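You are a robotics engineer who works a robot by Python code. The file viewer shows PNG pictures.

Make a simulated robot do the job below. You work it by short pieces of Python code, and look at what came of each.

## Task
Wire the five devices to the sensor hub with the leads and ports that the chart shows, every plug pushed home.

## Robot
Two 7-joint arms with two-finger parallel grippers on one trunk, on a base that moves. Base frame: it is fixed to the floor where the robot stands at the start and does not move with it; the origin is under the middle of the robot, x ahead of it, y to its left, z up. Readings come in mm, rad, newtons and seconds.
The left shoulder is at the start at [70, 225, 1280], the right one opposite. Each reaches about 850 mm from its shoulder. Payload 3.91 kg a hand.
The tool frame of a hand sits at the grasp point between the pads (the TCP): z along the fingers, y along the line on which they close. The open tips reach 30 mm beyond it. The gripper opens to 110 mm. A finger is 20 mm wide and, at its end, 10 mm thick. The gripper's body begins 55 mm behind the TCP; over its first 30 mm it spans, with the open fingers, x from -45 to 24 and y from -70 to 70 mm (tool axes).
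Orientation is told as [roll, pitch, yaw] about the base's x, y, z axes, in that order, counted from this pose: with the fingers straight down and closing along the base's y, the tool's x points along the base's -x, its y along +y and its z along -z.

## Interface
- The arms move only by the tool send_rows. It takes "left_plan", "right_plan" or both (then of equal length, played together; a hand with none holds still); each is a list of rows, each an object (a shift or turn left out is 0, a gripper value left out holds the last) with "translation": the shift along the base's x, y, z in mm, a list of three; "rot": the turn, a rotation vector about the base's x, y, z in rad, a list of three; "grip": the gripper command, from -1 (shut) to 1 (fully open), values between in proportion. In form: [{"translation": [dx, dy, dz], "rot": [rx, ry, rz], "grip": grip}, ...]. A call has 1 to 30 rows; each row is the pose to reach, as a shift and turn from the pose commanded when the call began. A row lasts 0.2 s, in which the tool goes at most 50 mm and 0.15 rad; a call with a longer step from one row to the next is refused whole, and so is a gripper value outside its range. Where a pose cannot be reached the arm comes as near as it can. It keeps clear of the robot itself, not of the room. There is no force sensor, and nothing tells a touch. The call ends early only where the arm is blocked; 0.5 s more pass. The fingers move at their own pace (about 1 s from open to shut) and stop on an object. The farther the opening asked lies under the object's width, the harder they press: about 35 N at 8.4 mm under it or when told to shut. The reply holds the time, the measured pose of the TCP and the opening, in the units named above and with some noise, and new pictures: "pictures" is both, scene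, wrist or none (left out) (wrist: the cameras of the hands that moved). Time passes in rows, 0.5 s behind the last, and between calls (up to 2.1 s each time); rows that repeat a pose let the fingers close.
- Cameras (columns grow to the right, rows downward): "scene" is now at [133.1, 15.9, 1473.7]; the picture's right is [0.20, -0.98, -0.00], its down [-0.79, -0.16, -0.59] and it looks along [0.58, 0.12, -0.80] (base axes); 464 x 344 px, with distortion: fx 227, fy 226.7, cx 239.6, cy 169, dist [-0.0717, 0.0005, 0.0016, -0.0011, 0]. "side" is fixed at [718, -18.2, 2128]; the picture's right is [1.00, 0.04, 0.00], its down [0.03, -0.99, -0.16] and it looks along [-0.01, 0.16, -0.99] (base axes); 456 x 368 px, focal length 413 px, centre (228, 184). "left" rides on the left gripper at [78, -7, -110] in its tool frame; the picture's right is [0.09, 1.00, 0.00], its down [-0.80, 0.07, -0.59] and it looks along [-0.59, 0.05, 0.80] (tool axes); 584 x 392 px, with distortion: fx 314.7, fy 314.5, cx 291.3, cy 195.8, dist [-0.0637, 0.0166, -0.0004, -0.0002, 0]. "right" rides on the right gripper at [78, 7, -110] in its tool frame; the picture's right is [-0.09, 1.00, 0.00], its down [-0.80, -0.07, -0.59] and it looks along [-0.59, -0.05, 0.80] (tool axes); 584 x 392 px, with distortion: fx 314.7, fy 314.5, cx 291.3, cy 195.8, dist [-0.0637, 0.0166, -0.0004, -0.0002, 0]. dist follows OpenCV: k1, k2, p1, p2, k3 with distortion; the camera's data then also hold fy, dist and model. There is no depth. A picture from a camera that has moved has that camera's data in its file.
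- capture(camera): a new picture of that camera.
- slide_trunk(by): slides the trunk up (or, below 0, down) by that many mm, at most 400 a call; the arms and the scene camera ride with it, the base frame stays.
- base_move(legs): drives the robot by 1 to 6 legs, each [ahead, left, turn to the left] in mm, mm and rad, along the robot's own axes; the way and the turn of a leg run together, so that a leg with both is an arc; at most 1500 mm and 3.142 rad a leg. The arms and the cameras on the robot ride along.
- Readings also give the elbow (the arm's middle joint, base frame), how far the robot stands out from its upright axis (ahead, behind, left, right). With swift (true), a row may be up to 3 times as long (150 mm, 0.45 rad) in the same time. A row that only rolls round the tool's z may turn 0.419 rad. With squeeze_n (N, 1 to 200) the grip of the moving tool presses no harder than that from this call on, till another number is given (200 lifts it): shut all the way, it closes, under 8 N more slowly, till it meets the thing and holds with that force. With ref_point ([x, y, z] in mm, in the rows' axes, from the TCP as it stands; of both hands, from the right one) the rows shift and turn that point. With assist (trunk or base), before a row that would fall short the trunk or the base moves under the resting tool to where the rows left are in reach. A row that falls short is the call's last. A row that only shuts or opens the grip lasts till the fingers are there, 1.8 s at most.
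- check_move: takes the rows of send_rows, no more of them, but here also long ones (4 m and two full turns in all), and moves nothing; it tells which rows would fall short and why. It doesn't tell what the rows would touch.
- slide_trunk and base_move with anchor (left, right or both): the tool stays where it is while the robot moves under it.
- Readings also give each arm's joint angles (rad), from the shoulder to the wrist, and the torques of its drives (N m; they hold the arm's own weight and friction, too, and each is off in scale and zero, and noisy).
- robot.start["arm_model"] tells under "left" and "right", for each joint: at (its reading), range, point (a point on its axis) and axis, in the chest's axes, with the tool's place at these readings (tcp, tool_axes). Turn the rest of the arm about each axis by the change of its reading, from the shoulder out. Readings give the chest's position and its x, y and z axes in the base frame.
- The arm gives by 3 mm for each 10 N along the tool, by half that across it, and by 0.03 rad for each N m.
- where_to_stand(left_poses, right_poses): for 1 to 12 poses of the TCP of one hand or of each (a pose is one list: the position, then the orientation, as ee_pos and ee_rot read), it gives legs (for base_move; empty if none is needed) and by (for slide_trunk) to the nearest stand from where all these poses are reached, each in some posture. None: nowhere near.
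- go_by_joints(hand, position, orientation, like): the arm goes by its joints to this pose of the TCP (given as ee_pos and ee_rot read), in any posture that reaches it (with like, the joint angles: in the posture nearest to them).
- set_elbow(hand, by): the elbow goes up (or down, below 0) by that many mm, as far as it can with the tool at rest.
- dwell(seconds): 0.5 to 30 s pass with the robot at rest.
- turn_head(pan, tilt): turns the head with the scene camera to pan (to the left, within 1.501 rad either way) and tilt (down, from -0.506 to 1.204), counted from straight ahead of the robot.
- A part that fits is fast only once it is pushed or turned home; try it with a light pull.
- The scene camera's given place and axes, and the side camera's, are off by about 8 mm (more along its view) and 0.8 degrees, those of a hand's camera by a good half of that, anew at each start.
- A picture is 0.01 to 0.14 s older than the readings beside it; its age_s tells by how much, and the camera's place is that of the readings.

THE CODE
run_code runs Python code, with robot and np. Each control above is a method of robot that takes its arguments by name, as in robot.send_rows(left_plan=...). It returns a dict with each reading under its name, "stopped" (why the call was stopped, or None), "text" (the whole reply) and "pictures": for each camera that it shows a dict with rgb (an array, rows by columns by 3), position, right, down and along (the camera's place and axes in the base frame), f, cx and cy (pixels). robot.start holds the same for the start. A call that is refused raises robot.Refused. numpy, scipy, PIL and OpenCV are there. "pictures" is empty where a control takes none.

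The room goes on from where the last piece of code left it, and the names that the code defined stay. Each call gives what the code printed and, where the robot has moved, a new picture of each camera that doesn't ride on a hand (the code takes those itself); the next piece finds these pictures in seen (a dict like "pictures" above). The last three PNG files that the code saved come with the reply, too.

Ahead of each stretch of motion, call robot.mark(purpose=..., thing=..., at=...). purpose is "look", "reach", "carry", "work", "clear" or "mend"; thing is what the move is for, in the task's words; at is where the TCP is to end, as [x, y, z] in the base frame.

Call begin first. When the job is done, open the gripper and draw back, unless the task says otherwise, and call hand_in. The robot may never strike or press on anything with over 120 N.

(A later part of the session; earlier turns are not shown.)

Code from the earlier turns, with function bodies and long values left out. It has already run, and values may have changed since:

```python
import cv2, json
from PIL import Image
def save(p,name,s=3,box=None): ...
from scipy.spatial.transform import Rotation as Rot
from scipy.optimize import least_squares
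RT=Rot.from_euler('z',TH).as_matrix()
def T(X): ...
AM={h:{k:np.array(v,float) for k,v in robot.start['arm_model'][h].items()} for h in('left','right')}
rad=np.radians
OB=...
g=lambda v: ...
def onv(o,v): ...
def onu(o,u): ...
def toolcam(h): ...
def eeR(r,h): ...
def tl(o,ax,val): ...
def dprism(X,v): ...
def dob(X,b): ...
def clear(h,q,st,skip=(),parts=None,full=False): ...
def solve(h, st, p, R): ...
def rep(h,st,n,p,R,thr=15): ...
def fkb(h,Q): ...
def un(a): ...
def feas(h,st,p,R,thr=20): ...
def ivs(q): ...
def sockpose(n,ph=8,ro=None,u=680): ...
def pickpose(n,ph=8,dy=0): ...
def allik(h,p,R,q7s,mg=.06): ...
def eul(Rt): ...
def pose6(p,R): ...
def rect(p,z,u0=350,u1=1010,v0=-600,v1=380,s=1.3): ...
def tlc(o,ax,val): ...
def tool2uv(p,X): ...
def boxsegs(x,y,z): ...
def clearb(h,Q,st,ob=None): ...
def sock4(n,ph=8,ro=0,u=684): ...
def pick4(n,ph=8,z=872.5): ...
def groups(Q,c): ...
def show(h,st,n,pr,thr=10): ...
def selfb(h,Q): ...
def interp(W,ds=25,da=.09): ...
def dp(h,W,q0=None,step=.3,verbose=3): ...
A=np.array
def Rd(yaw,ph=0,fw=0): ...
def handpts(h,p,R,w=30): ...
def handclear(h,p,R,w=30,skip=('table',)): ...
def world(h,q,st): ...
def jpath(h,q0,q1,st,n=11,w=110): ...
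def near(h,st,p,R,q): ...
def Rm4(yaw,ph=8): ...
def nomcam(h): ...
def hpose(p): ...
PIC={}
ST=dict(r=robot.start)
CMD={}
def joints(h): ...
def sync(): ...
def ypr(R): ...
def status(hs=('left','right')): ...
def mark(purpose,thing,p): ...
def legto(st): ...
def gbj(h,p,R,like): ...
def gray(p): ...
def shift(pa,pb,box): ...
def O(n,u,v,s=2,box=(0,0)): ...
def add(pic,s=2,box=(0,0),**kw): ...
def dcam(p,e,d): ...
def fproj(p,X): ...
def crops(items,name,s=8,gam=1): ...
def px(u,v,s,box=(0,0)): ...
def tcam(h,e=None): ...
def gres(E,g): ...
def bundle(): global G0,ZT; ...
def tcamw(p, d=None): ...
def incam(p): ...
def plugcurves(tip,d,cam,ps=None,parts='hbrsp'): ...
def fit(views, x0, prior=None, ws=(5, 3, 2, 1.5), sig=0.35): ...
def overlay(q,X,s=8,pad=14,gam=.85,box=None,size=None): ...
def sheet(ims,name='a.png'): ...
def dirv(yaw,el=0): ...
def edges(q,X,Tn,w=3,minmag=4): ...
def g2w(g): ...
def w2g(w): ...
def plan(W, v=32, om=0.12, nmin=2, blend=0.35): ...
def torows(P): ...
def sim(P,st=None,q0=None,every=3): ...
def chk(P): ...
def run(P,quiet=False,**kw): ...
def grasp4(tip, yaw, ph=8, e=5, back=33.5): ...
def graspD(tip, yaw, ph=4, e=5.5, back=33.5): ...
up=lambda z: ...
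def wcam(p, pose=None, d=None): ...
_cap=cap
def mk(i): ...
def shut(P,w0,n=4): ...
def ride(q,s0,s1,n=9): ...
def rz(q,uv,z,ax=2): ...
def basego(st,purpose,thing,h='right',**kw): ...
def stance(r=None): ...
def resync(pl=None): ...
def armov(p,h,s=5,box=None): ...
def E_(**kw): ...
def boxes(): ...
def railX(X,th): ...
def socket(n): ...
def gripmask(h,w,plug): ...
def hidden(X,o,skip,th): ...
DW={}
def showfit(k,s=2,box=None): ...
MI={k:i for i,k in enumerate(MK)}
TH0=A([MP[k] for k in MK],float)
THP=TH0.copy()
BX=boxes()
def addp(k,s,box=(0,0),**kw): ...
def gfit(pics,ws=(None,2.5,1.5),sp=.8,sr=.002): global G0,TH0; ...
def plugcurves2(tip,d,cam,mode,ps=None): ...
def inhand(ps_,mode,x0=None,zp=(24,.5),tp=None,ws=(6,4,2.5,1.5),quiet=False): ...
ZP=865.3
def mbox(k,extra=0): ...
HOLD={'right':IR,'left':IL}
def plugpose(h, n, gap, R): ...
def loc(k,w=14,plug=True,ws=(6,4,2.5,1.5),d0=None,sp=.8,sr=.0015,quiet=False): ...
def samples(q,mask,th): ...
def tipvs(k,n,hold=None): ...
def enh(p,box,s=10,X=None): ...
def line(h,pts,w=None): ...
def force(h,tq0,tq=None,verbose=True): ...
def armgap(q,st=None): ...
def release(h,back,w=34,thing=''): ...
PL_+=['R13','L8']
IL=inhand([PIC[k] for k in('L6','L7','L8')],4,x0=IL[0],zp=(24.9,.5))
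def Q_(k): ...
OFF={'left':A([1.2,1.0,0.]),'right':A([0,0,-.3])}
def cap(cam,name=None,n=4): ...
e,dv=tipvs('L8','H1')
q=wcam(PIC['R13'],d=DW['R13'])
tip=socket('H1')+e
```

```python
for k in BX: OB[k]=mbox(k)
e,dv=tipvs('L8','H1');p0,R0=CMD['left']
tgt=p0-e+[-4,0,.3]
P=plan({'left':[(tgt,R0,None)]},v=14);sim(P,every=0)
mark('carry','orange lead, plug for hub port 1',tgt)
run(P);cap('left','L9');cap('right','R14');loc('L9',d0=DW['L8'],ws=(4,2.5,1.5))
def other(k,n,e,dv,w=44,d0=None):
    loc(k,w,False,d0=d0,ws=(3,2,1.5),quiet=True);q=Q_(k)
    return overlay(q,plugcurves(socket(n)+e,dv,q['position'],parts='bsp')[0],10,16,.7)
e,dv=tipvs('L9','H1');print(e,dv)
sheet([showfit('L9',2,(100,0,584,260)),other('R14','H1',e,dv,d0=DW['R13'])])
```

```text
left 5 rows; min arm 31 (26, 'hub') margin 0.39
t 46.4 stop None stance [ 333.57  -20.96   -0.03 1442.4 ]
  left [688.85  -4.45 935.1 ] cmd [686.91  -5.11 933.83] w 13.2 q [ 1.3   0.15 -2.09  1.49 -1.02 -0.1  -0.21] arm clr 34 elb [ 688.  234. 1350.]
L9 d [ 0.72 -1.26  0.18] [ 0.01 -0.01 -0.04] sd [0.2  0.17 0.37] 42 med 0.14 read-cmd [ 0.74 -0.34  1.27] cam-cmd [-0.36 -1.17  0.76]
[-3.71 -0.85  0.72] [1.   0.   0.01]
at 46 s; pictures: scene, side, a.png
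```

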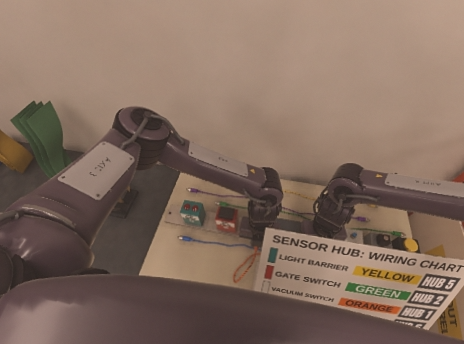

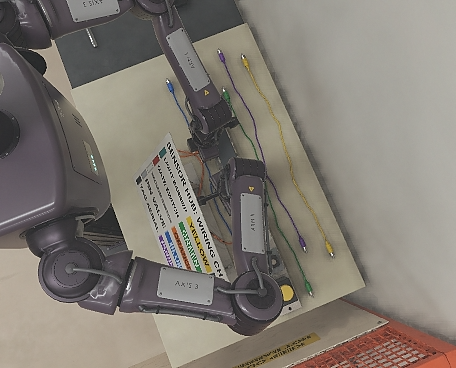

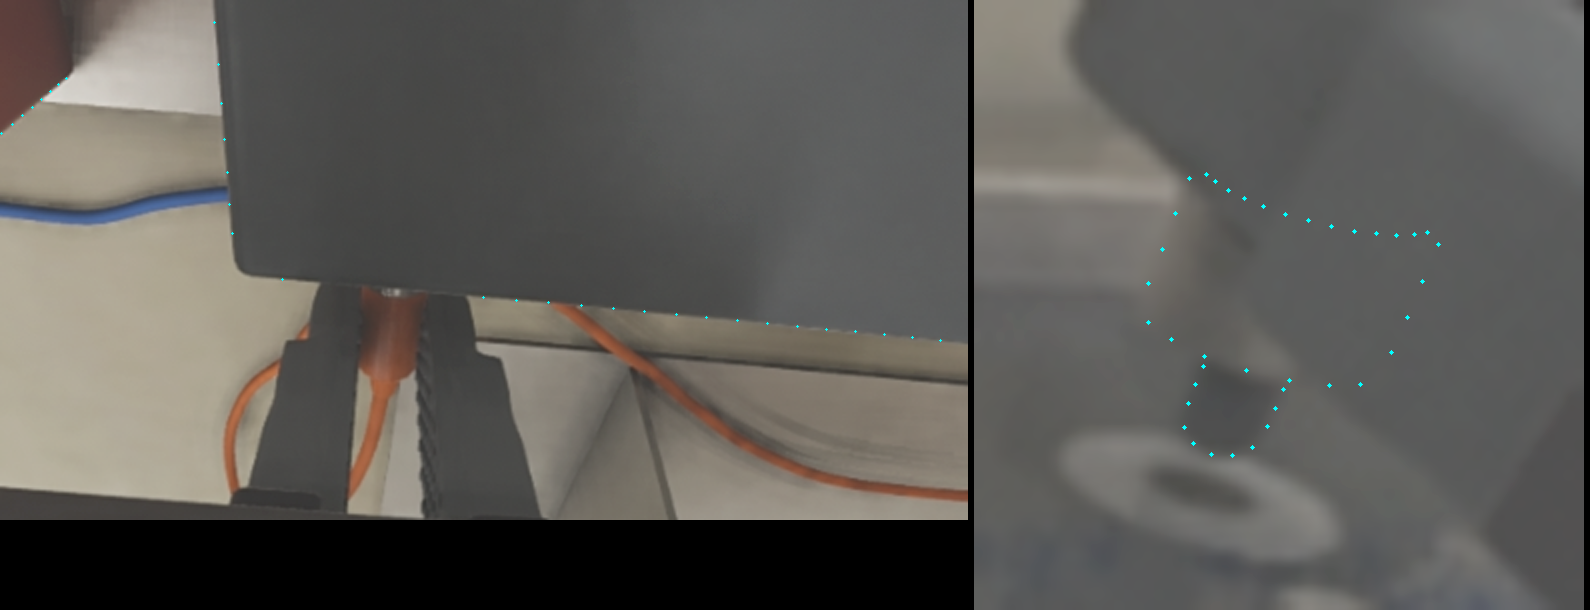

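```python
INS={}
def ins1(h,n,k,e,depth=6.5,thing=''):
    INS[h]=dict(tq0=A(ST['r'][h+'_joint torques']),base=CMD[h][0]-e,R=CMD[h][1],k=k)
    g=-e[0];ds=np.linspace(0,g+depth,6)[1:]
    P=line(h,[[d*(.6 if i==0 else 1),-e[1],-e[2]] for i,d in enumerate(ds)]);mark('work',thing,P[h][-1][0]);run(P,quiet=True)
def look(h,n,k,lag):
    cap(h,k);best=None;d0=DW[INS[h]['k']].copy()
    for l in lag:
        t,R=loc(k,d0=d0-[l,0,0,0,0,0],ws=(5,3,1.5),sp=A([6,.8,1.]),quiet=True);q=Q_(k);Am,Tn,Wt=samples(q,PIC[k]['mask'],TH0);X=railX(Am@TH0,TH0);uv,nn,wt=edges(q,X,Tn,1.5)
        sc_=(wt*np.exp(-(((fproj(q,X)-uv)*nn).sum(1)/.6)**2)).mean()
        if best is None or sc_>best[0]: best=(sc_,DW[k].copy())
    DW[k]=best[1];e,dv=tipvs(k,n);F=force(h,INS[h]['tq0'],verbose=False)
    print(k,'cmd depth %.1f'%(CMD[h][0]-INS[h]['base'])[0],'tip-socket',e,'score %.2f'%best[0],'F',F,'read lag',PIC[k]['pose'][0]-PIC[k]['read'][0],'w',ST['r'][h+'_gripper_width']);return e,dv
ins1('left','H1','L9',e,thing='orange plug into hub port 1')
e,dv=look('left','H1','L10',(0,2.5,5));cap('right','R15')
sheet([showfit('L10',2,(100,0,584,260)),other('R15','H1',e,dv,d0=DW['R14'])])
```

```text
L10 cmd depth 6.5 tip-socket [3.25 0.04 0.43] score 0.81 F [ 4.01  0.   -1.4 ] read lag [ 1.77  1.14 -0.79] w 13.2
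at 48 s; pictures: scene, side, a.png
```

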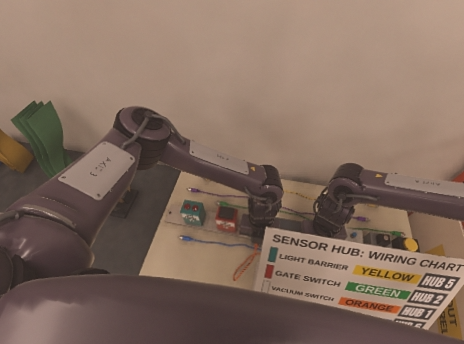

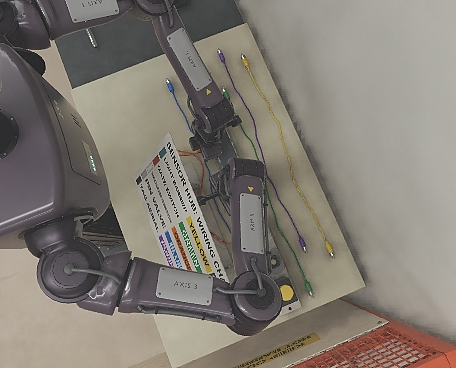

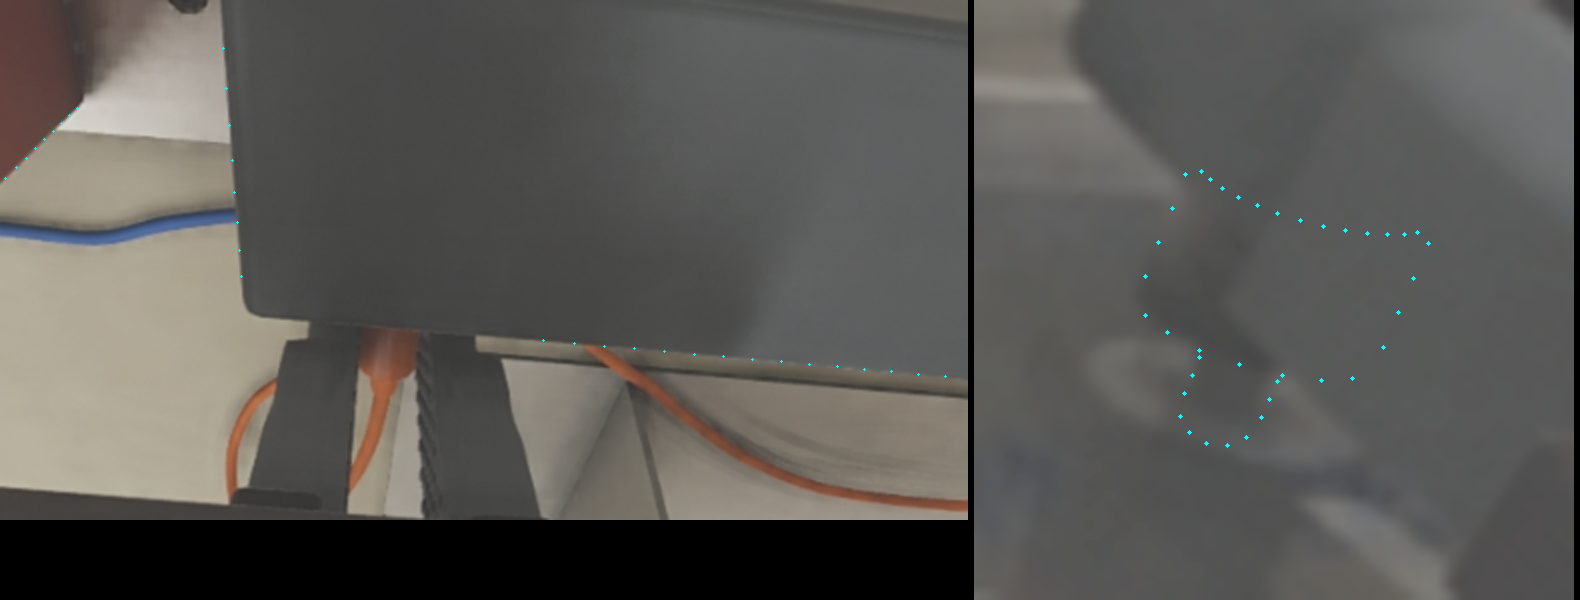

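```python
def depthto(h,depths,thing,dz=0):
    cur=(CMD[h][0]-INS[h]['base'])[0];P=line(h,[[d-cur,0,dz] for d in depths]);mark('work',thing,P[h][-1][0]);run(P,quiet=True)
depthto('left',[9,12,15,18,20],'orange plug into hub port 1')
e,dv=look('left','H1','L11',(7,10.5,14));cap('right','R16')
sheet([showfit('L11',2,(100,0,584,260)),other('R16','H1',e,dv,d0=DW['R14']+[-5,0,0,0,0,0])])
```

```text
L11 cmd depth 20.0 tip-socket [10.12 -0.1   0.59] score 0.70 F [12.47  0.12 -2.77] read lag [ 9.6   1.92 -0.49] w 13.2
at 49 s; pictures: scene, side, a.png
```

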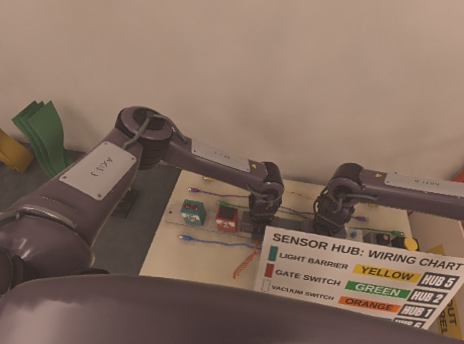

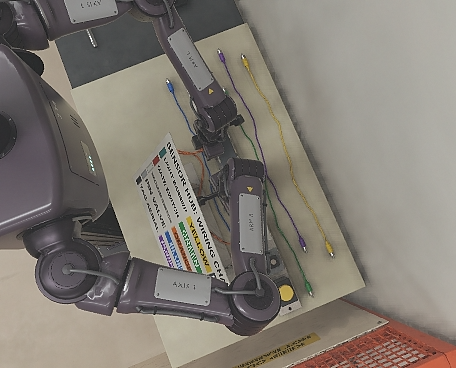

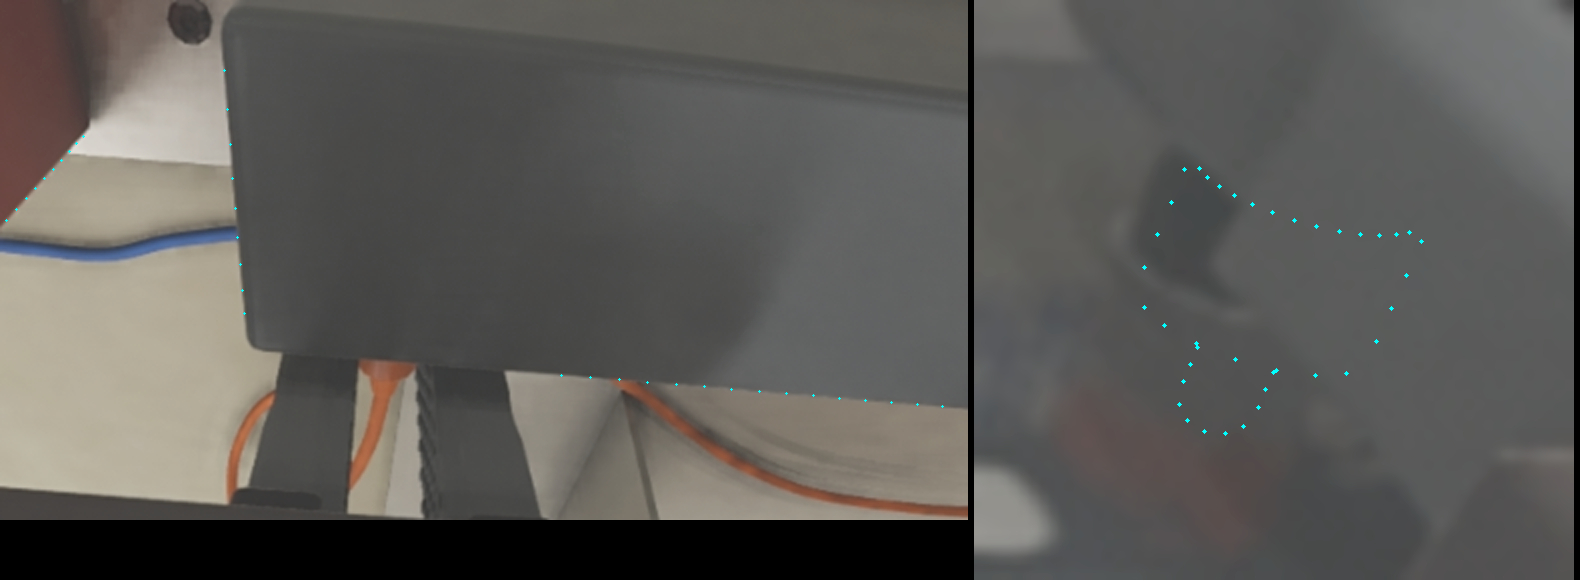

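```python
depthto('left',[22,24],'orange plug into hub port 1')
e,dv=look('left','H1','L12',(11,14,17))
depthto('left',[19,14,9.5,6.5],'light pull on the orange plug in hub port 1')
e,dv=look('left','H1','L13',(-4,-2,0));cap('right','R17')
sheet([showfit('L13',2,(100,0,584,260)),other('R17','H1',e,dv,d0=DW['R14']+[2,0,0,0,0,0])])
```

```text
L12 cmd depth 24.0 tip-socket [10.13 -0.07  0.22] score 0.64 F [17.61  0.04 -3.44] read lag [13.33  1.82 -0.59] w 13.2
L13 cmd depth 6.5 tip-socket [ 8.88  0.82 -2.04] score 0.90 F [-1.73 -0.24 -0.41] read lag [-2.57  1.22  0.41] w 13.2
at 51 s; pictures: scene, side, a.png
```

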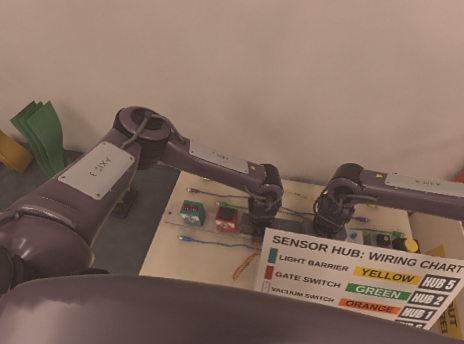

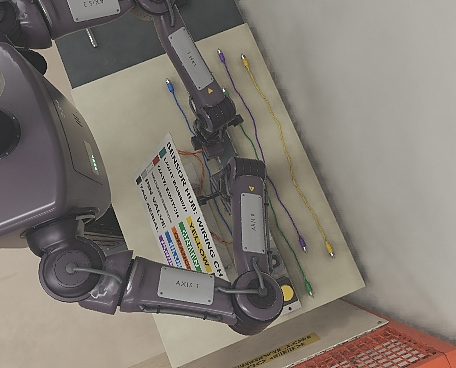

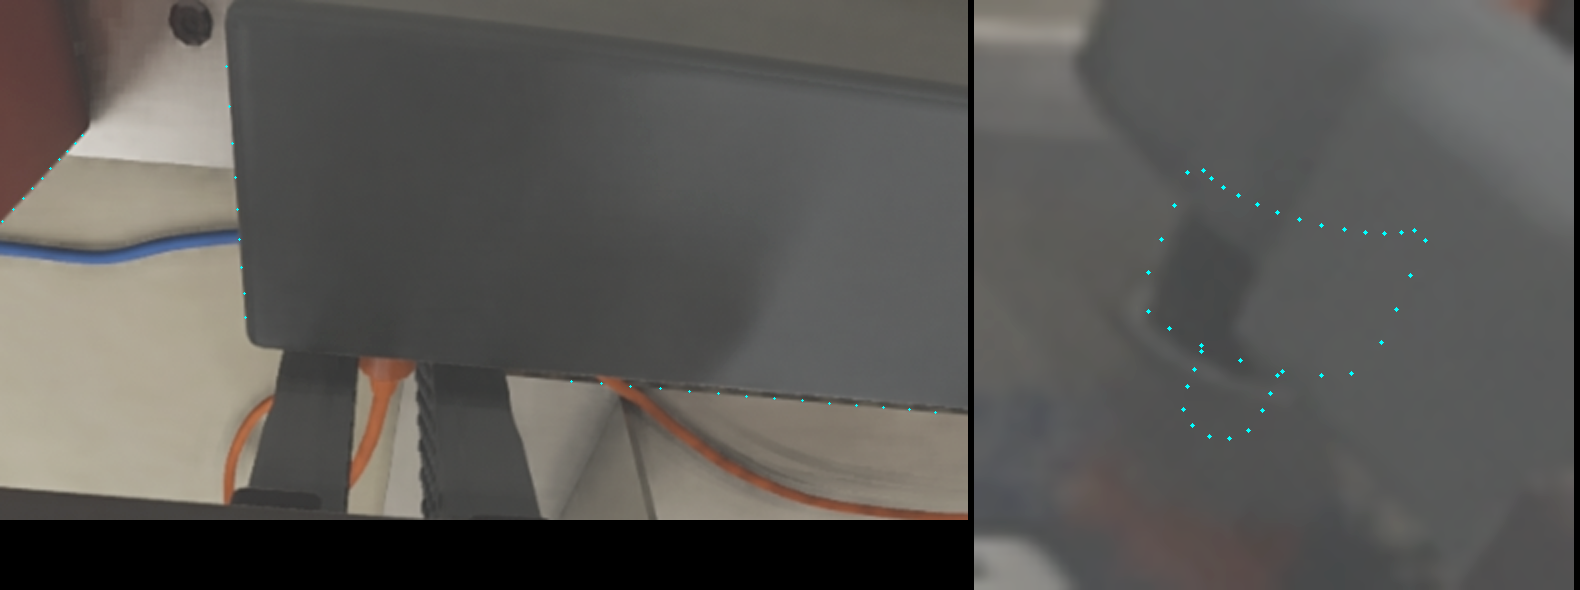

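```python
def track(ka,kb,pts,r=9):
    out=[]
    for (u,v) in pts:
        try: out.append(shift(PIC[ka],PIC[kb],(max(0,u-r),max(0,v-r),u+r,v+r)))
        except cv2.error: out.append([np.nan,np.nan])
    return A(out)
pts=[(227,171),(216,9),(194,11),(145,62),(293,189)];Xw=[[725,19,948],[773,19,948],[750,46,870],[724,74,868],None]
print(track('L12','L13',pts));print(track('L11','L12',pts))
q=Q_('L12');d=track('L12','L13',pts[:4]);X=A([rz(q,p,x[2]) for p,x in zip(pts[:4],Xw)]);print(X)
t12=PIC['L12']['pose'][0]+DW['L12'][:3];R12=Rot.from_rotvec(DW['L12'][3:]).as_matrix()@PIC['L12']['pose'][1]
s=least_squares(lambda x:np.r_[((fproj(wcam(PIC['L13'],(t12,R12),x),X)-pts[:4]-d)/.15).ravel(),x[:3]/1,x[3:]/.01],np.zeros(6))
R13_=Rot.from_rotvec(s.x[3:]).as_matrix()@R12;print(s.x[:3],np.degrees(s.x[3:]),'tip moved',s.x[:3]+(R13_-R12)@IL[1])
```

```text
[[ 0.05 -2.59]
 [ 2.52 -6.84]
 [ 0.72  1.12]
 [-0.39  0.82]
 [ 0.13  0.58]]
[[-0.01  0.76]
 [-0.59  2.13]
 [ 0.07 -0.24]
 [ 0.08 -0.29]
 [-0.09  0.18]]
[[725.46  19.01 948.  ]
 [772.14  19.17 948.  ]
 [750.89  46.22 870.  ]
 [724.74  74.6  868.  ]]
[-0.65 -0.13 -0.67] [-0.12 -1.4   0.43] tip moved [-0.05  0.06  0.1 ]
at 51 s; pictures: none, as the robot has not moved
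```

```python
st=stance();print(st,joints('right'))
for s_ in(st,(340,0,0,1440),(340,-10,.2,1440)):
  print(s_)
  for u,v in((657,70),(657,110),(657,150),(657,190),(620,130),(620,180)):
    for ph in(8,0):
        p,R=grasp4(A([u,v-33.5,ZP]),-90,ph);Q,c=feas('right',s_,p,R,-50);m=Q[:,2]<-1
        if m.any():
            Q,c=Q[m],c[m];r=AM['right']['range'];mg=np.minimum(Q-r[:,0],r[:,1]-Q).min(1);i=np.argmax(np.minimum(c/100,mg*2));print(' ',u,v,ph,Q[i],'c %.0f mg %.2f self %.0f'%(c[i],mg[i],selfb('right',Q[i][None])[0]),handclear('right',p,R,54))
        else: print(' ',u,v,ph,'-')
for v0 in(-20,-50,-80,-110,-140):
    print(v0)
    for h,n in(('left','H6'),('left','H3'),('right','PV'),('right','TA')):
        R=Rm4(0,8);p=socket(n)-[37,0,0]-R[:,2]*25;show(h,(335,v0,0,1440),n,(p,R),5)
```

```text
(np.float64(335.6470094365456), np.float64(-20.240088268102276), np.float64(-0.0006012309873845298), np.float64(1441.6)) [ 1.34  0.64 -1.96  1.8  -1.17 -0.16  2.58]
(np.float64(335.6470094365456), np.float64(-20.240088268102276), np.float64(-0.0006012309873845298), np.float64(1441.6))
  657 70 8 [ 1.21 -0.11 -2.22  1.36 -0.77 -0.22  1.47] c -0 mg 0.30 self 120 (9, 'GS')
  657 70 0 [ 1.19 -0.24 -2.22  1.23 -0.93 -0.17  1.53] c -6 mg 0.16 self 110 (9, 'GS')
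  657 110 8 [ 1.21 -0.25 -2.26  1.22 -0.77 -0.14  1.53] c -7 mg 0.15 self 110 (9, 'GS')
  657 110 0 [ 1.11 -0.33 -2.14  1.04 -1.01 -0.18  1.45] c -17 mg 0.07 self 90 (9, 'GS')
  657 150 8 [ 1.1  -0.34 -2.16  1.04 -0.86 -0.16  1.43] c -19 mg 0.06 self 89 (9, 'GS')
  657 150 0 [ 0.37 -0.26 -1.03  0.95 -0.72 -1.29  0.17] c -41 mg 0.14 self -2 (9, 'GS')
  657 190 8 [ 0.39 -0.29 -1.06  0.9  -0.66 -1.12  0.15] c -41 mg 0.11 self -4 (8, 'LB')
  657 190 0 -
  620 130 8 [ 1.19 -0.33 -2.29  1.25 -0.77 -0.17  1.63] c -25 mg 0.07 self 101 (46, 'GS')
  620 130 0 [ 0.01 -0.32 -1.02  1.13  0.77 -1.34 -1.29] c 16 mg 0.08 self 9 (46, 'GS')
  620 180 8 [ 0.09 -0.25 -1.    1.14 -0.07 -1.28 -0.49] c -23 mg 0.15 self 13 (45, 'LB')
  620 180 0 [ 0.15 -0.34 -1.08  1.01  0.13 -1.37 -0.59] c -5 mg 0.06 self 2 (45, 'LB')
(340, 0, 0, 1440)
  657 70 8 [ 1.21 -0.03 -2.21  1.43 -0.77 -0.26  1.45] c 4 mg 0.36 self 125 (9, 'GS')
  657 70 0 [ 1.2  -0.17 -2.21  1.32 -0.93 -0.21  1.53] c -0 mg 0.24 self 116 (9, 'GS')
  657 110 8 [ 1.21 -0.17 -2.23  1.31 -0.77 -0.2   1.51] c -1 mg 0.23 self 116 (9, 'GS')
  657 110 0 [ 1.23 -0.34 -2.3   1.18 -0.89 -0.09  1.61] c -4 mg 0.07 self 104 (9, 'GS')
  657 150 8 [ 1.22 -0.34 -2.3   1.17 -0.75 -0.09  1.59] c -6 mg 0.07 self 103 (9, 'GS')
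  657 150 0 [ 0.98 -0.34 -1.95  0.93 -1.1  -0.35  1.29] c -26 mg 0.06 self 72 (9, 'GS')
  657 190 8 [ 0.97 -0.34 -1.96  0.93 -0.95 -0.31  1.25] c -28 mg 0.06 self 71 (8, 'LB')
  657 190 0 [ 0.22 -0.33 -1.    0.98 -0.07 -1.37 -0.47] c -24 mg 0.07 self -1 (8, 'LB')
  620 130 8 [ 1.28 -0.33 -2.38  1.35 -0.69 -0.15  1.73] c -14 mg 0.07 self 105 (46, 'GS')
  620 130 0 [-0.03 -0.28 -1.01  1.2   0.9  -1.34 -1.43] c 25 mg 0.12 self 13 (46, 'GS')
  620 180 8 [ 1.04 -0.33 -2.1   1.1  -0.9  -0.29  1.45] c -25 mg 0.07 self 81 (45, 'LB')
  620 180 0 [ 0.07 -0.33 -1.07  1.08  0.51 -1.37 -0.97] c 15 mg 0.07 self 6 (45, 'LB')
(340, -10, 0.2, 1440)
  657 70 8 [ 1.12  0.21 -2.07  1.54 -0.81 -0.41  1.45] c 25 mg 0.50 self 139 (9, 'GS')
  657 70 0 [ 1.1   0.09 -2.03  1.43 -1.01 -0.39  1.53] c 21 mg 0.46 self 124 (9, 'GS')
  657 110 8 [ 1.12  0.08 -2.06  1.43 -0.84 -0.37  1.49] c 21 mg 0.48 self 125 (9, 'GS')
  657 110 0 [ 1.36 -0.24 -2.42  1.35 -0.75 -0.05  1.87] c 25 mg 0.14 self 124 (9, 'GS')
  657 150 8 [ 1.36 -0.26 -2.45  1.34 -0.6  -0.08  1.87] c 25 mg 0.12 self 123 (9, 'GS')
  657 150 0 [ 1.23 -0.27 -2.27  1.17 -0.9  -0.08  1.73] c 26 mg 0.13 self 110 (9, 'GS')
  657 190 8 [ 1.22 -0.28 -2.27  1.15 -0.76 -0.1   1.71] c 24 mg 0.13 self 110 (8, 'LB')
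  657 190 0 [ 1.08 -0.34 -2.08  0.92 -1.03 -0.18  1.53] c 9 mg 0.06 self 87 (8, 'LB')
  620 130 8 [ 1.39 -0.27 -2.49  1.48 -0.56 -0.16  1.97] c 13 mg 0.08 self 118 (46, 'GS')
  620 130 0 [ 1.31 -0.31 -2.4   1.35 -0.8  -0.09  1.93] c 19 mg 0.09 self 114 (46, 'GS')
  620 180 8 [ 1.26 -0.31 -2.35  1.28 -0.71 -0.14  1.85] c 19 mg 0.09 self 111 (45, 'LB')
  620 180 0 [ 1.12 -0.34 -2.16  1.08 -1.   -0.19  1.69] c 8 mg 0.07 self 91 (45, 'LB')
-20
   left H6 -
   left H3 q7 -2.1..-1.2 [ 0.13 -0.22 -0.47  1.29 -0.92 -1.66 -1.71] c 18 mg 0.18
   left H3 q7 -0.5..0.2 [ 1.2  -0.07 -1.97  1.23 -1.14 -0.1  -0.25] c 41 mg 0.33
   right PV q7 -1.1..-0.9 [ 1.47  1.02 -2.34  1.63 -0.84 -0.02 -0.97] c 18 mg 0.23
   right PV q7 0.1..0.3 [ 1.5  -0.22  2.38  1.64  0.77  0.02  0.17] c 34 mg 0.18
   right TA q7 -1.6..-1.1 [ 1.42  1.15 -2.27  1.46 -0.86  0.07 -1.23] c 26 mg 0.30
   right TA q7 -0.1..0.4 [ 1.36 -0.04  2.18  1.44  0.95  0.    0.15] c 45 mg 0.36
-50
   left H6 -
   left H3 q7 -1.8..-1.4 [ 0.09 -0.22 -0.37  1.34 -1.09 -1.7  -1.65] c 12 mg 0.19
   left H3 q7 -0.5..0.2 [ 1.26  0.01 -2.05  1.34 -1.07 -0.06 -0.21] c 38 mg 0.40
   right PV q7 -1.0..-0.8 [ 1.46  0.96 -2.33  1.67 -0.84 -0.05 -0.89] c 21 mg 0.24
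   right PV q7 0.2..0.3 [ 1.53 -0.29  2.43  1.68  0.73  0.01  0.21] c 34 mg 0.12
   right TA q7 -1.5..-1.1 [ 1.47  1.1  -2.34  1.53 -0.84  0.05 -1.13] c 18 mg 0.22
   right TA q7 -0.0..0.4 [ 1.43 -0.09  2.27  1.52  0.87  0.02  0.13] c 43 mg 0.30
-80
   left H6 q7 -0.4..-0.1 [ 1.08 -0.25 -1.82  0.93 -1.24 -0.18 -0.37] c 17 mg 0.15
   left H3 q7 -0.5..0.1 [ 1.27  0.1  -2.05  1.42 -1.06 -0.09 -0.23] c 40 mg 0.41
   right PV q7 -0.9..-0.7 [ 1.45  0.9  -2.31  1.7  -0.85 -0.07 -0.81] c 22 mg 0.26
   right PV q7 0.3..0.3 [ 1.57 -0.34  2.5   1.72  0.69  0.01  0.25] c 34 mg 0.06
   right TA q7 0.0..0.4 [ 1.46 -0.16  2.32  1.59  0.83  0.02  0.15] c 44 mg 0.24
-110
   left H6 q7 -0.4..0.1 [ 1.13 -0.15 -1.88  1.09 -1.2  -0.15 -0.31] c 27 mg 0.25
   left H3 q7 -0.5..0.1 [ 1.27  0.2  -2.04  1.49 -1.06 -0.12 -0.27] c 43 mg 0.41
   right PV q7 -0.7..-0.6 [ 1.5   0.8  -2.39  1.72 -0.8  -0.06 -0.69] c 14 mg 0.18
   right TA q7 0.1..0.3 [ 1.5  -0.22  2.38  1.64  0.77  0.02  0.17] c 44 mg 0.18
-140
   left H6 q7 -0.4..0.2 [ 1.2  -0.07 -1.97  1.23 -1.14 -0.1  -0.25] c 37 mg 0.33
   left H3 q7 -0.5..-0.0 [ 1.3   0.28 -2.09  1.56 -1.02 -0.12 -0.29] c 43 mg 0.45
   right PV q7 -0.6..-0.5 [ 1.54  0.68 -2.45  1.74 -0.75 -0.04 -0.57] c 9 mg 0.11
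   right TA q7 0.2..0.3 [ 1.53 -0.28  2.43  1.68  0.73  0.01  0.21] c 45 mg 0.12
at 51 s; pictures: none, as the robot has not moved
```

```python
release('left',[3.2,0,0],34,'orange plug in hub port 1')
p0,R0=CMD['left']
gL,RgL=grasp4(A([657.5,268.4,ZP]),91,e=4.5)
W={'left':[(p0+[-3,0,48],R0,40),(A([680,90,1000.]),Rm4(35),50),(A([655,225,975.]),Rm4(85),56),(gL+up(24),RgL,56)]}
P=plan(W,v=30,om=.12);sim(P,every=2);chk(P);print(handclear('left',gL,RgL,56))
mark('reach','blue lead, left plug',gL)
run(P);cap('left','L14');cap('right','R18')
save(PIC['L14'],'a.png',2);sheet([enh(PIC['R18'],(450,130,584,250),7),enh(PIC['R18'],(70,110,160,220),7)],'b.png')
```

```text
l 0 [700.  -4. 939.] [ 1.3   0.15 -2.08  1.46 -1.04 -0.06 -0.25]  arm 46 self 150 (13, 'hub')
   l 2 [696.   6. 980.] [ 1.37  0.24 -2.02  1.61 -1.1  -0.07 -0.13]  arm 45 self 164 (21, 'hub')
   l 4 [689.  42. 990.] [ 1.37  0.4  -1.99  1.74 -1.1  -0.12  0.05]  arm 64 self 173 (22, 'hub')
   l 6 [682.  79. 996.] [ 1.37  0.56 -1.98  1.85 -1.08 -0.16  0.21]  arm 92 self 172 (30, 'GS')
   l 8 [675. 115. 995.] [ 1.35  0.72 -1.98  1.92 -1.04 -0.21  0.35]  arm 124 self 168 (17, 'GS')
   l 10 [669. 152. 989.] [ 1.32  0.87 -1.99  1.97 -0.99 -0.25  0.46]  arm 158 self 161 (18, 'GS')
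   l 12 [662. 188. 982.] [ 1.29  1.01 -1.99  2.   -0.93 -0.27  0.55]  arm 194 self 162 (23, 'LB')
   l 14 [656. 224. 964.] [ 1.24  1.12 -2.01  1.98 -0.83 -0.29  0.63]  arm 229 self 174 (25, 'LB')
   l 16 [658. 237. 920.] [ 1.14  1.08 -2.03  1.85 -0.7  -0.29  0.63]  arm 209 self 193 (16, 'LB')
   l 17 [658. 238. 915.] [ 1.13  1.07 -2.03  1.83 -0.69 -0.28  0.63]  arm 203 self 194 (11, 'LB')
left 18 rows; min arm 43 (11, 'LB') margin 0.36
every row is in reach
(7, 'LB')
t 57.1 stop None stance [ 333.19  -17.17   -0.03 1440.5 ]
  left [659.53 237.35 914.5 ] cmd [658.02 238.45 914.55] w 55.3 q [ 1.15  1.07 -2.04  1.85 -0.69 -0.29  0.65] arm clr 206 elb [ 544.  458. 1366.]
at 57 s; pictures: scene, side, a.png, b.png
```

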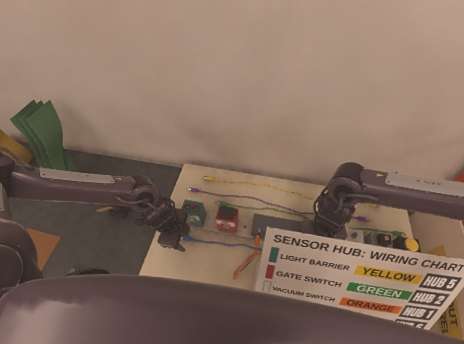

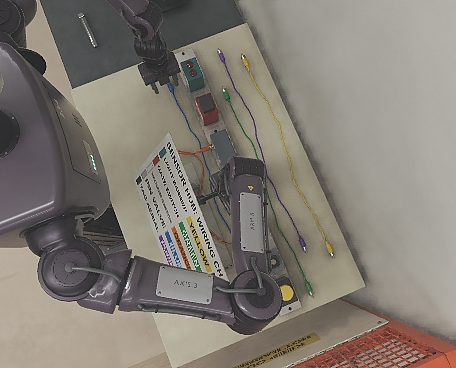

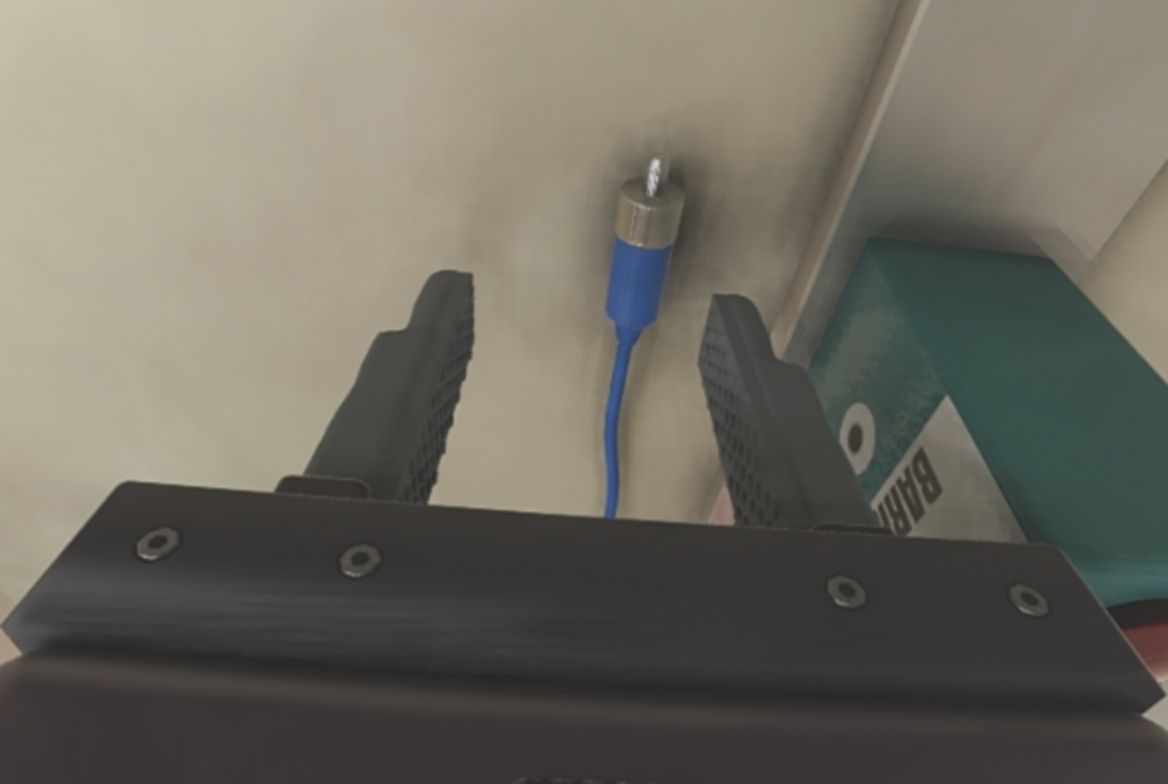

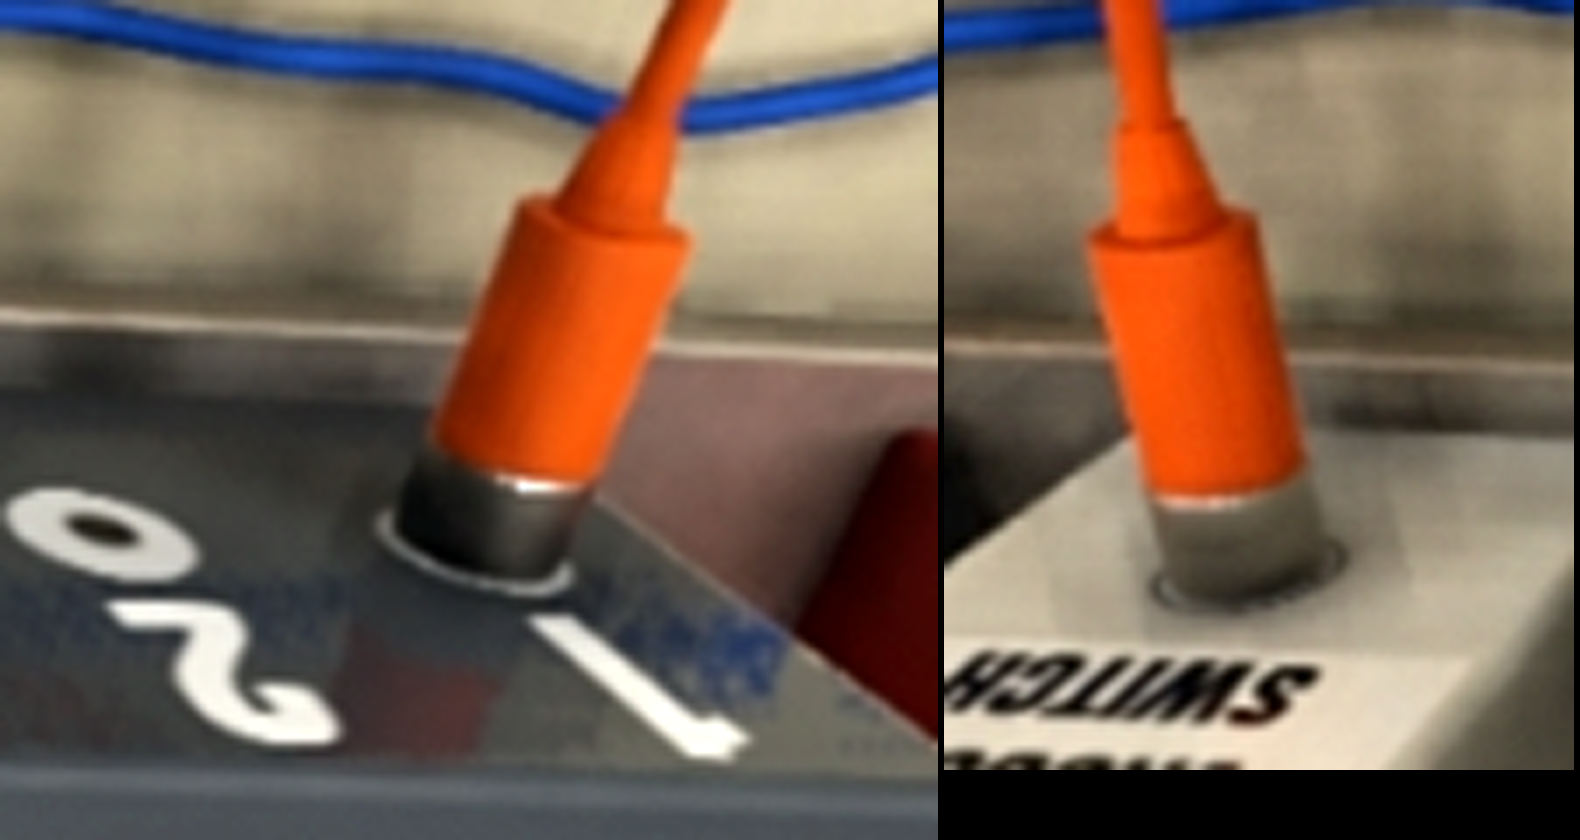

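```python
def seated(k,n,parts='hb'):
    q=Q_(k);s=socket(n)
    def cv(x,q):
        d=dirv(x[1],x[2]);tip=s+A([x[0],0,0])+(d-[1,0,0])*x[0];X,Tn=plugcurves(tip,d,q['position'],parts=parts);X2,T2=plugcurves2(tip,d,q['position'],0);return np.vstack([X,X2[13:32]]),np.vstack([Tn,T2[13:32]])
    x=fit([(lambda x:q,cv)],[9.3,0,0],lambda x:[x[1]/.02,x[2]/.02],ws=(3,2,1.5));print(n,'depth %.2f'%x[0],np.degrees(x[1:]),'sd %.2f'%fit.sd[0]);return overlay(q,cv(x,q)[0],7,14,.7)
def ontable(k,tip,yaw,ws=(8,5,3,1.5),d=None,zsd=.3):
    q=wcam(PIC[k],d=d);m=lambda x,q:plugcurves(x[:3],dirv(x[3]),q['position'],parts='hbrs')
    x=fit([(lambda x:q,m)],[tip[0],tip[1],ZP,rad(yaw)],lambda x:np.full(9,(x[2]-ZP)/zsd/3),ws=ws)
    ontable.im=overlay(q,plugcurves(x[:3],dirv(x[3]),q['position'])[0],6,10);print(k,'tip',x[:3],'yaw %.1f'%np.degrees(x[3]),'rms %.2f'%fit.rms);return x[:3],np.degrees(x[3])
loc('R18',44,False,d0=DW['R13'],ws=(3,2,1.5))
ims=[seated('R18','H1'),seated('R18','VS')]
loc('L14',56,False,ws=(4,2.5,1.5));tipL,yw=ontable('L14',[671.3,268.9],91,d=DW['L14']);ontable('L14',[671.3,268.9],91,d=DW['L14'],zsd=5);sheet(ims+[ontable.im])
```

```text
R18 d [ 0.91  0.96 -0.1 ] [ 0.09 -0.03 -0.22] sd [0.12 0.13 0.12] 174 med 0.28 read-cmd [ 0.83  1.21 -0.9 ] cam-cmd [1.04 1.79 0.62]
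H1 depth 9.43 [-0.6   1.59] sd 0.15
VS depth 9.46 [-0.53  1.04] sd 0.19
L14 d [ 0.7  -0.89 -0.69] [ 0.01  0.   -0.03] sd [0.28 0.28 0.34] 20 med 0.24 read-cmd [ 0.31 -2.1  -0.05] cam-cmd [-0.54 -2.44  0.79]
L14 tip [671.92 268.82 865.13] yaw 90.3 rms 0.31
L14 tip [672.27 267.92 863.62] yaw 90.0 rms 0.23
at 57 s; pictures: a.png
```

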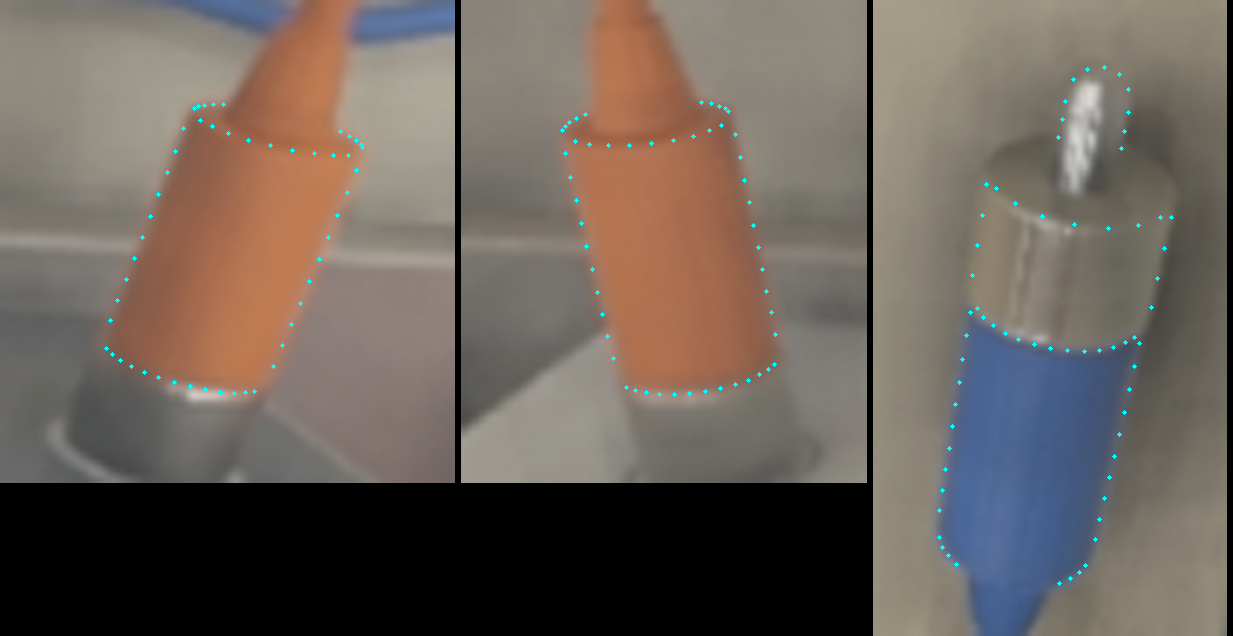

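```python
def grab(G,thing,v=10):
    P=plan({h:[(G[h][0],G[h][1],None)] for h in G},v=v)
    for h in P:
        p,R,w=P[h][-1];P[h]+=[(p,R,min(w,17)),(p,R,0)]
    mark('reach',thing,list(G.values())[-1][0]);run(P)
gL,RgL=grasp4(A([656.0,268.6,ZP]),90.4,e=4.3)
grab({'left':(gL,RgL)},'blue lead, left plug')
cap('left','L15');IL=inhand(PIC['L15'],4,zp=(25.3,.7));sheet(inhand.ims)
```

```text
t 59.9 stop None stance [ 332.6   -18.     -0.03 1440.2 ]
  left [658.16 236.98 890.5 ] cmd [656.21 238.68 890.75] w 13.5 q [ 1.12  1.02 -2.08  1.77 -0.62 -0.28  0.62] arm clr 182 elb [ 552.  453. 1359.]
left centre [-0.1  -0.11 25.47] yaw,tilt [-0.09 -9.02] tip [32.49 -0.16 20.3 ] sd [0.26 0.11 0.41] [0.28 0.41] rms 0.24
at 62 s; pictures: scene, side, a.png
```

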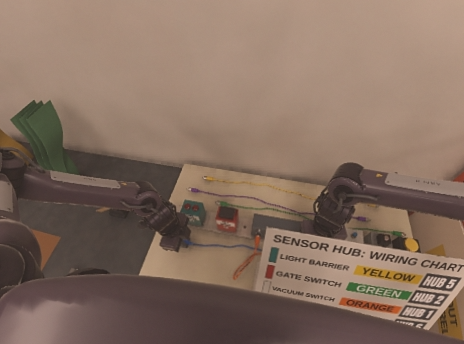

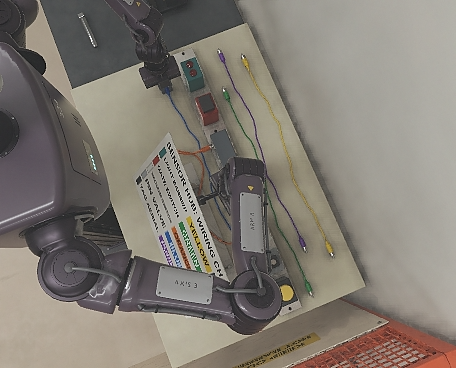

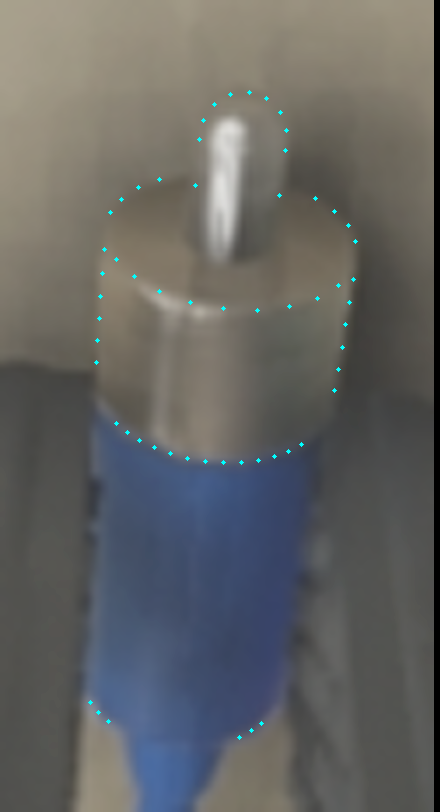

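```python
HOLD['left']=IL
W={'left':[(A([655,275,935.]),Rm4(90),None),(A([682,400,955.]),Rm4(90),None),(A([692,520,1010.]),Rm4(86),None),(A([695,605,1070.]),Rm4(80),None)],
   'right':[(A([700,-168,1000.]),Rd(18,8),50),(A([718,-150,1012.]),Rd(42,3),54),(A([728,-120,1018.]),Rm4(-116,3),56),(A([732,-95,1018.]),Rm4(-101,8),56)]}
P=plan(W,v=28,om=.12);qe=sim(P,every=3);chk(P)
sB=(338,-12,.2,1440);ride(qe,stance(),sB,4)
```

```text
l 0 [656. 242. 895.] [ 1.13  1.03 -2.08  1.78 -0.63 -0.27  0.61]  arm 184 self 196 (9, 'LB')
   l 3 [661. 300. 938.] [ 1.24  1.23 -2.08  1.84 -0.73 -0.18  0.5 ]  arm 227 self 225 (42, 'topLB')
   l 6 [678. 383. 954.] [ 1.31  1.35 -2.07  1.71 -0.78 -0.02  0.31]  arm 248 self 277 (106, 'LB')
   l 9 [687. 463. 984.] [ 1.39  1.43 -2.05  1.55 -0.9   0.13  0.09]  arm 264 self 284 (57, 'tape')
   l 12 [ 693.  539. 1024.] [ 1.48  1.46 -2.02  1.34 -1.07  0.24 -0.18]  arm 255 self 286 (63, 'tape')
   l 15 [ 695.  600. 1067.] [ 1.56  1.42 -2.01  1.09 -1.24  0.32 -0.47]  arm 240 self 284 (70, 'folders')
   l 16 [ 695.  605. 1070.] [ 1.57  1.41 -2.01  1.07 -1.25  0.33 -0.49]  arm 239 self 283 (67, 'folders')
left 17 rows; min arm 184 (9, 'LB') margin 0.21
   r 0 [ 691. -172.  987.] [ 1.35  0.63 -1.97  1.79 -1.18 -0.15  2.56]  arm 51 self 185 (24, 'chart')
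   r 3 [ 704. -164. 1002.] [ 1.41  0.6  -1.98  1.81 -1.2  -0.15  2.37]  arm 58 self 185 (21, 'hub')
   r 6 [ 715. -152. 1010.] [ 1.45  0.57 -2.    1.82 -1.16 -0.18  2.13]  arm 55 self 183 (29, 'hub')
   r 9 [ 723. -134. 1015.] [ 1.48  0.55 -2.02  1.84 -1.1  -0.2   1.9 ]  arm 53 self 181 (35, 'hub')
   r 12 [ 729. -114. 1018.] [ 1.49  0.54 -2.04  1.85 -1.02 -0.2   1.66]  arm 53 self 180 (37, 'hub')
   r 15 [ 732.  -96. 1018.] [ 1.5   0.53 -2.05  1.84 -0.95 -0.18  1.46]  arm 56 self 181 (37, 'hub')
   r 16 [ 732.  -95. 1018.] [ 1.5   0.52 -2.05  1.84 -0.95 -0.17  1.45]  arm 56 self 181 (37, 'hub')
right 17 rows; min arm 51 (19, 'hub') margin 0.27
every row is in reach
l [ 695.  605. 1070.] arm 239 (67, 'folders') r [ 732.  -95. 1018.] arm 56 (37, 'hub')
l [ 654.  630. 1070.] arm 279 (91, 'folders') r [ 738.  -66. 1018.] arm 64 (36, 'hub')
l [ 612.  652. 1070.] arm 321 (120, 'folders') r [ 742.  -37. 1018.] arm 69 (36, 'hub')
l [ 569.  671. 1070.] arm 364 (147, 'folders') r [ 745.   -8. 1018.] arm 74 (36, 'hub')
at 62 s; pictures: scene, side
```

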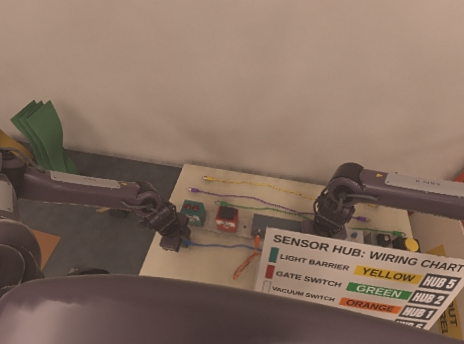

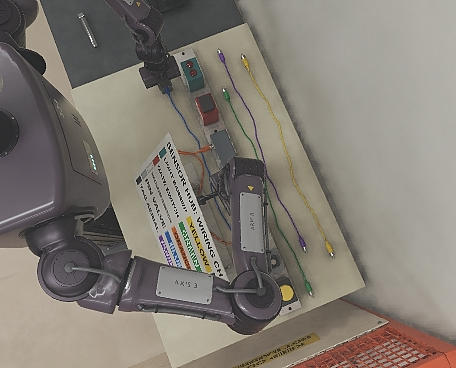

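```python
mark('carry','blue lead, drawn out from behind the chart',W['left'][-1][0])
run(P);cap('left','L16');cap('right','R19');cap('side','T7')
save(PIC['R19'],'a.png',2);Image.fromarray(rect(PIC['T7'],866)).save('b.png')
```

```text
t 66.6 stop None stance [ 333.97  -16.64   -0.03 1443.5 ]
  left [ 697.41  604.76 1067.6 ] cmd [ 695.  605. 1070.] w 13.4 q [ 1.46  1.43 -1.87  1.08 -1.26  0.29 -0.5 ] arm clr 240 elb [ 464.  497. 1432.]
  right [ 733.22  -95.   1017.2 ] cmd [ 732.  -95. 1018.] w 55.6 q [ 1.51  0.53 -2.08  1.85 -0.92 -0.18  1.46] arm clr 55 elb [ 673. -378. 1420.]
at 67 s; pictures: scene, side, a.png, b.png
```

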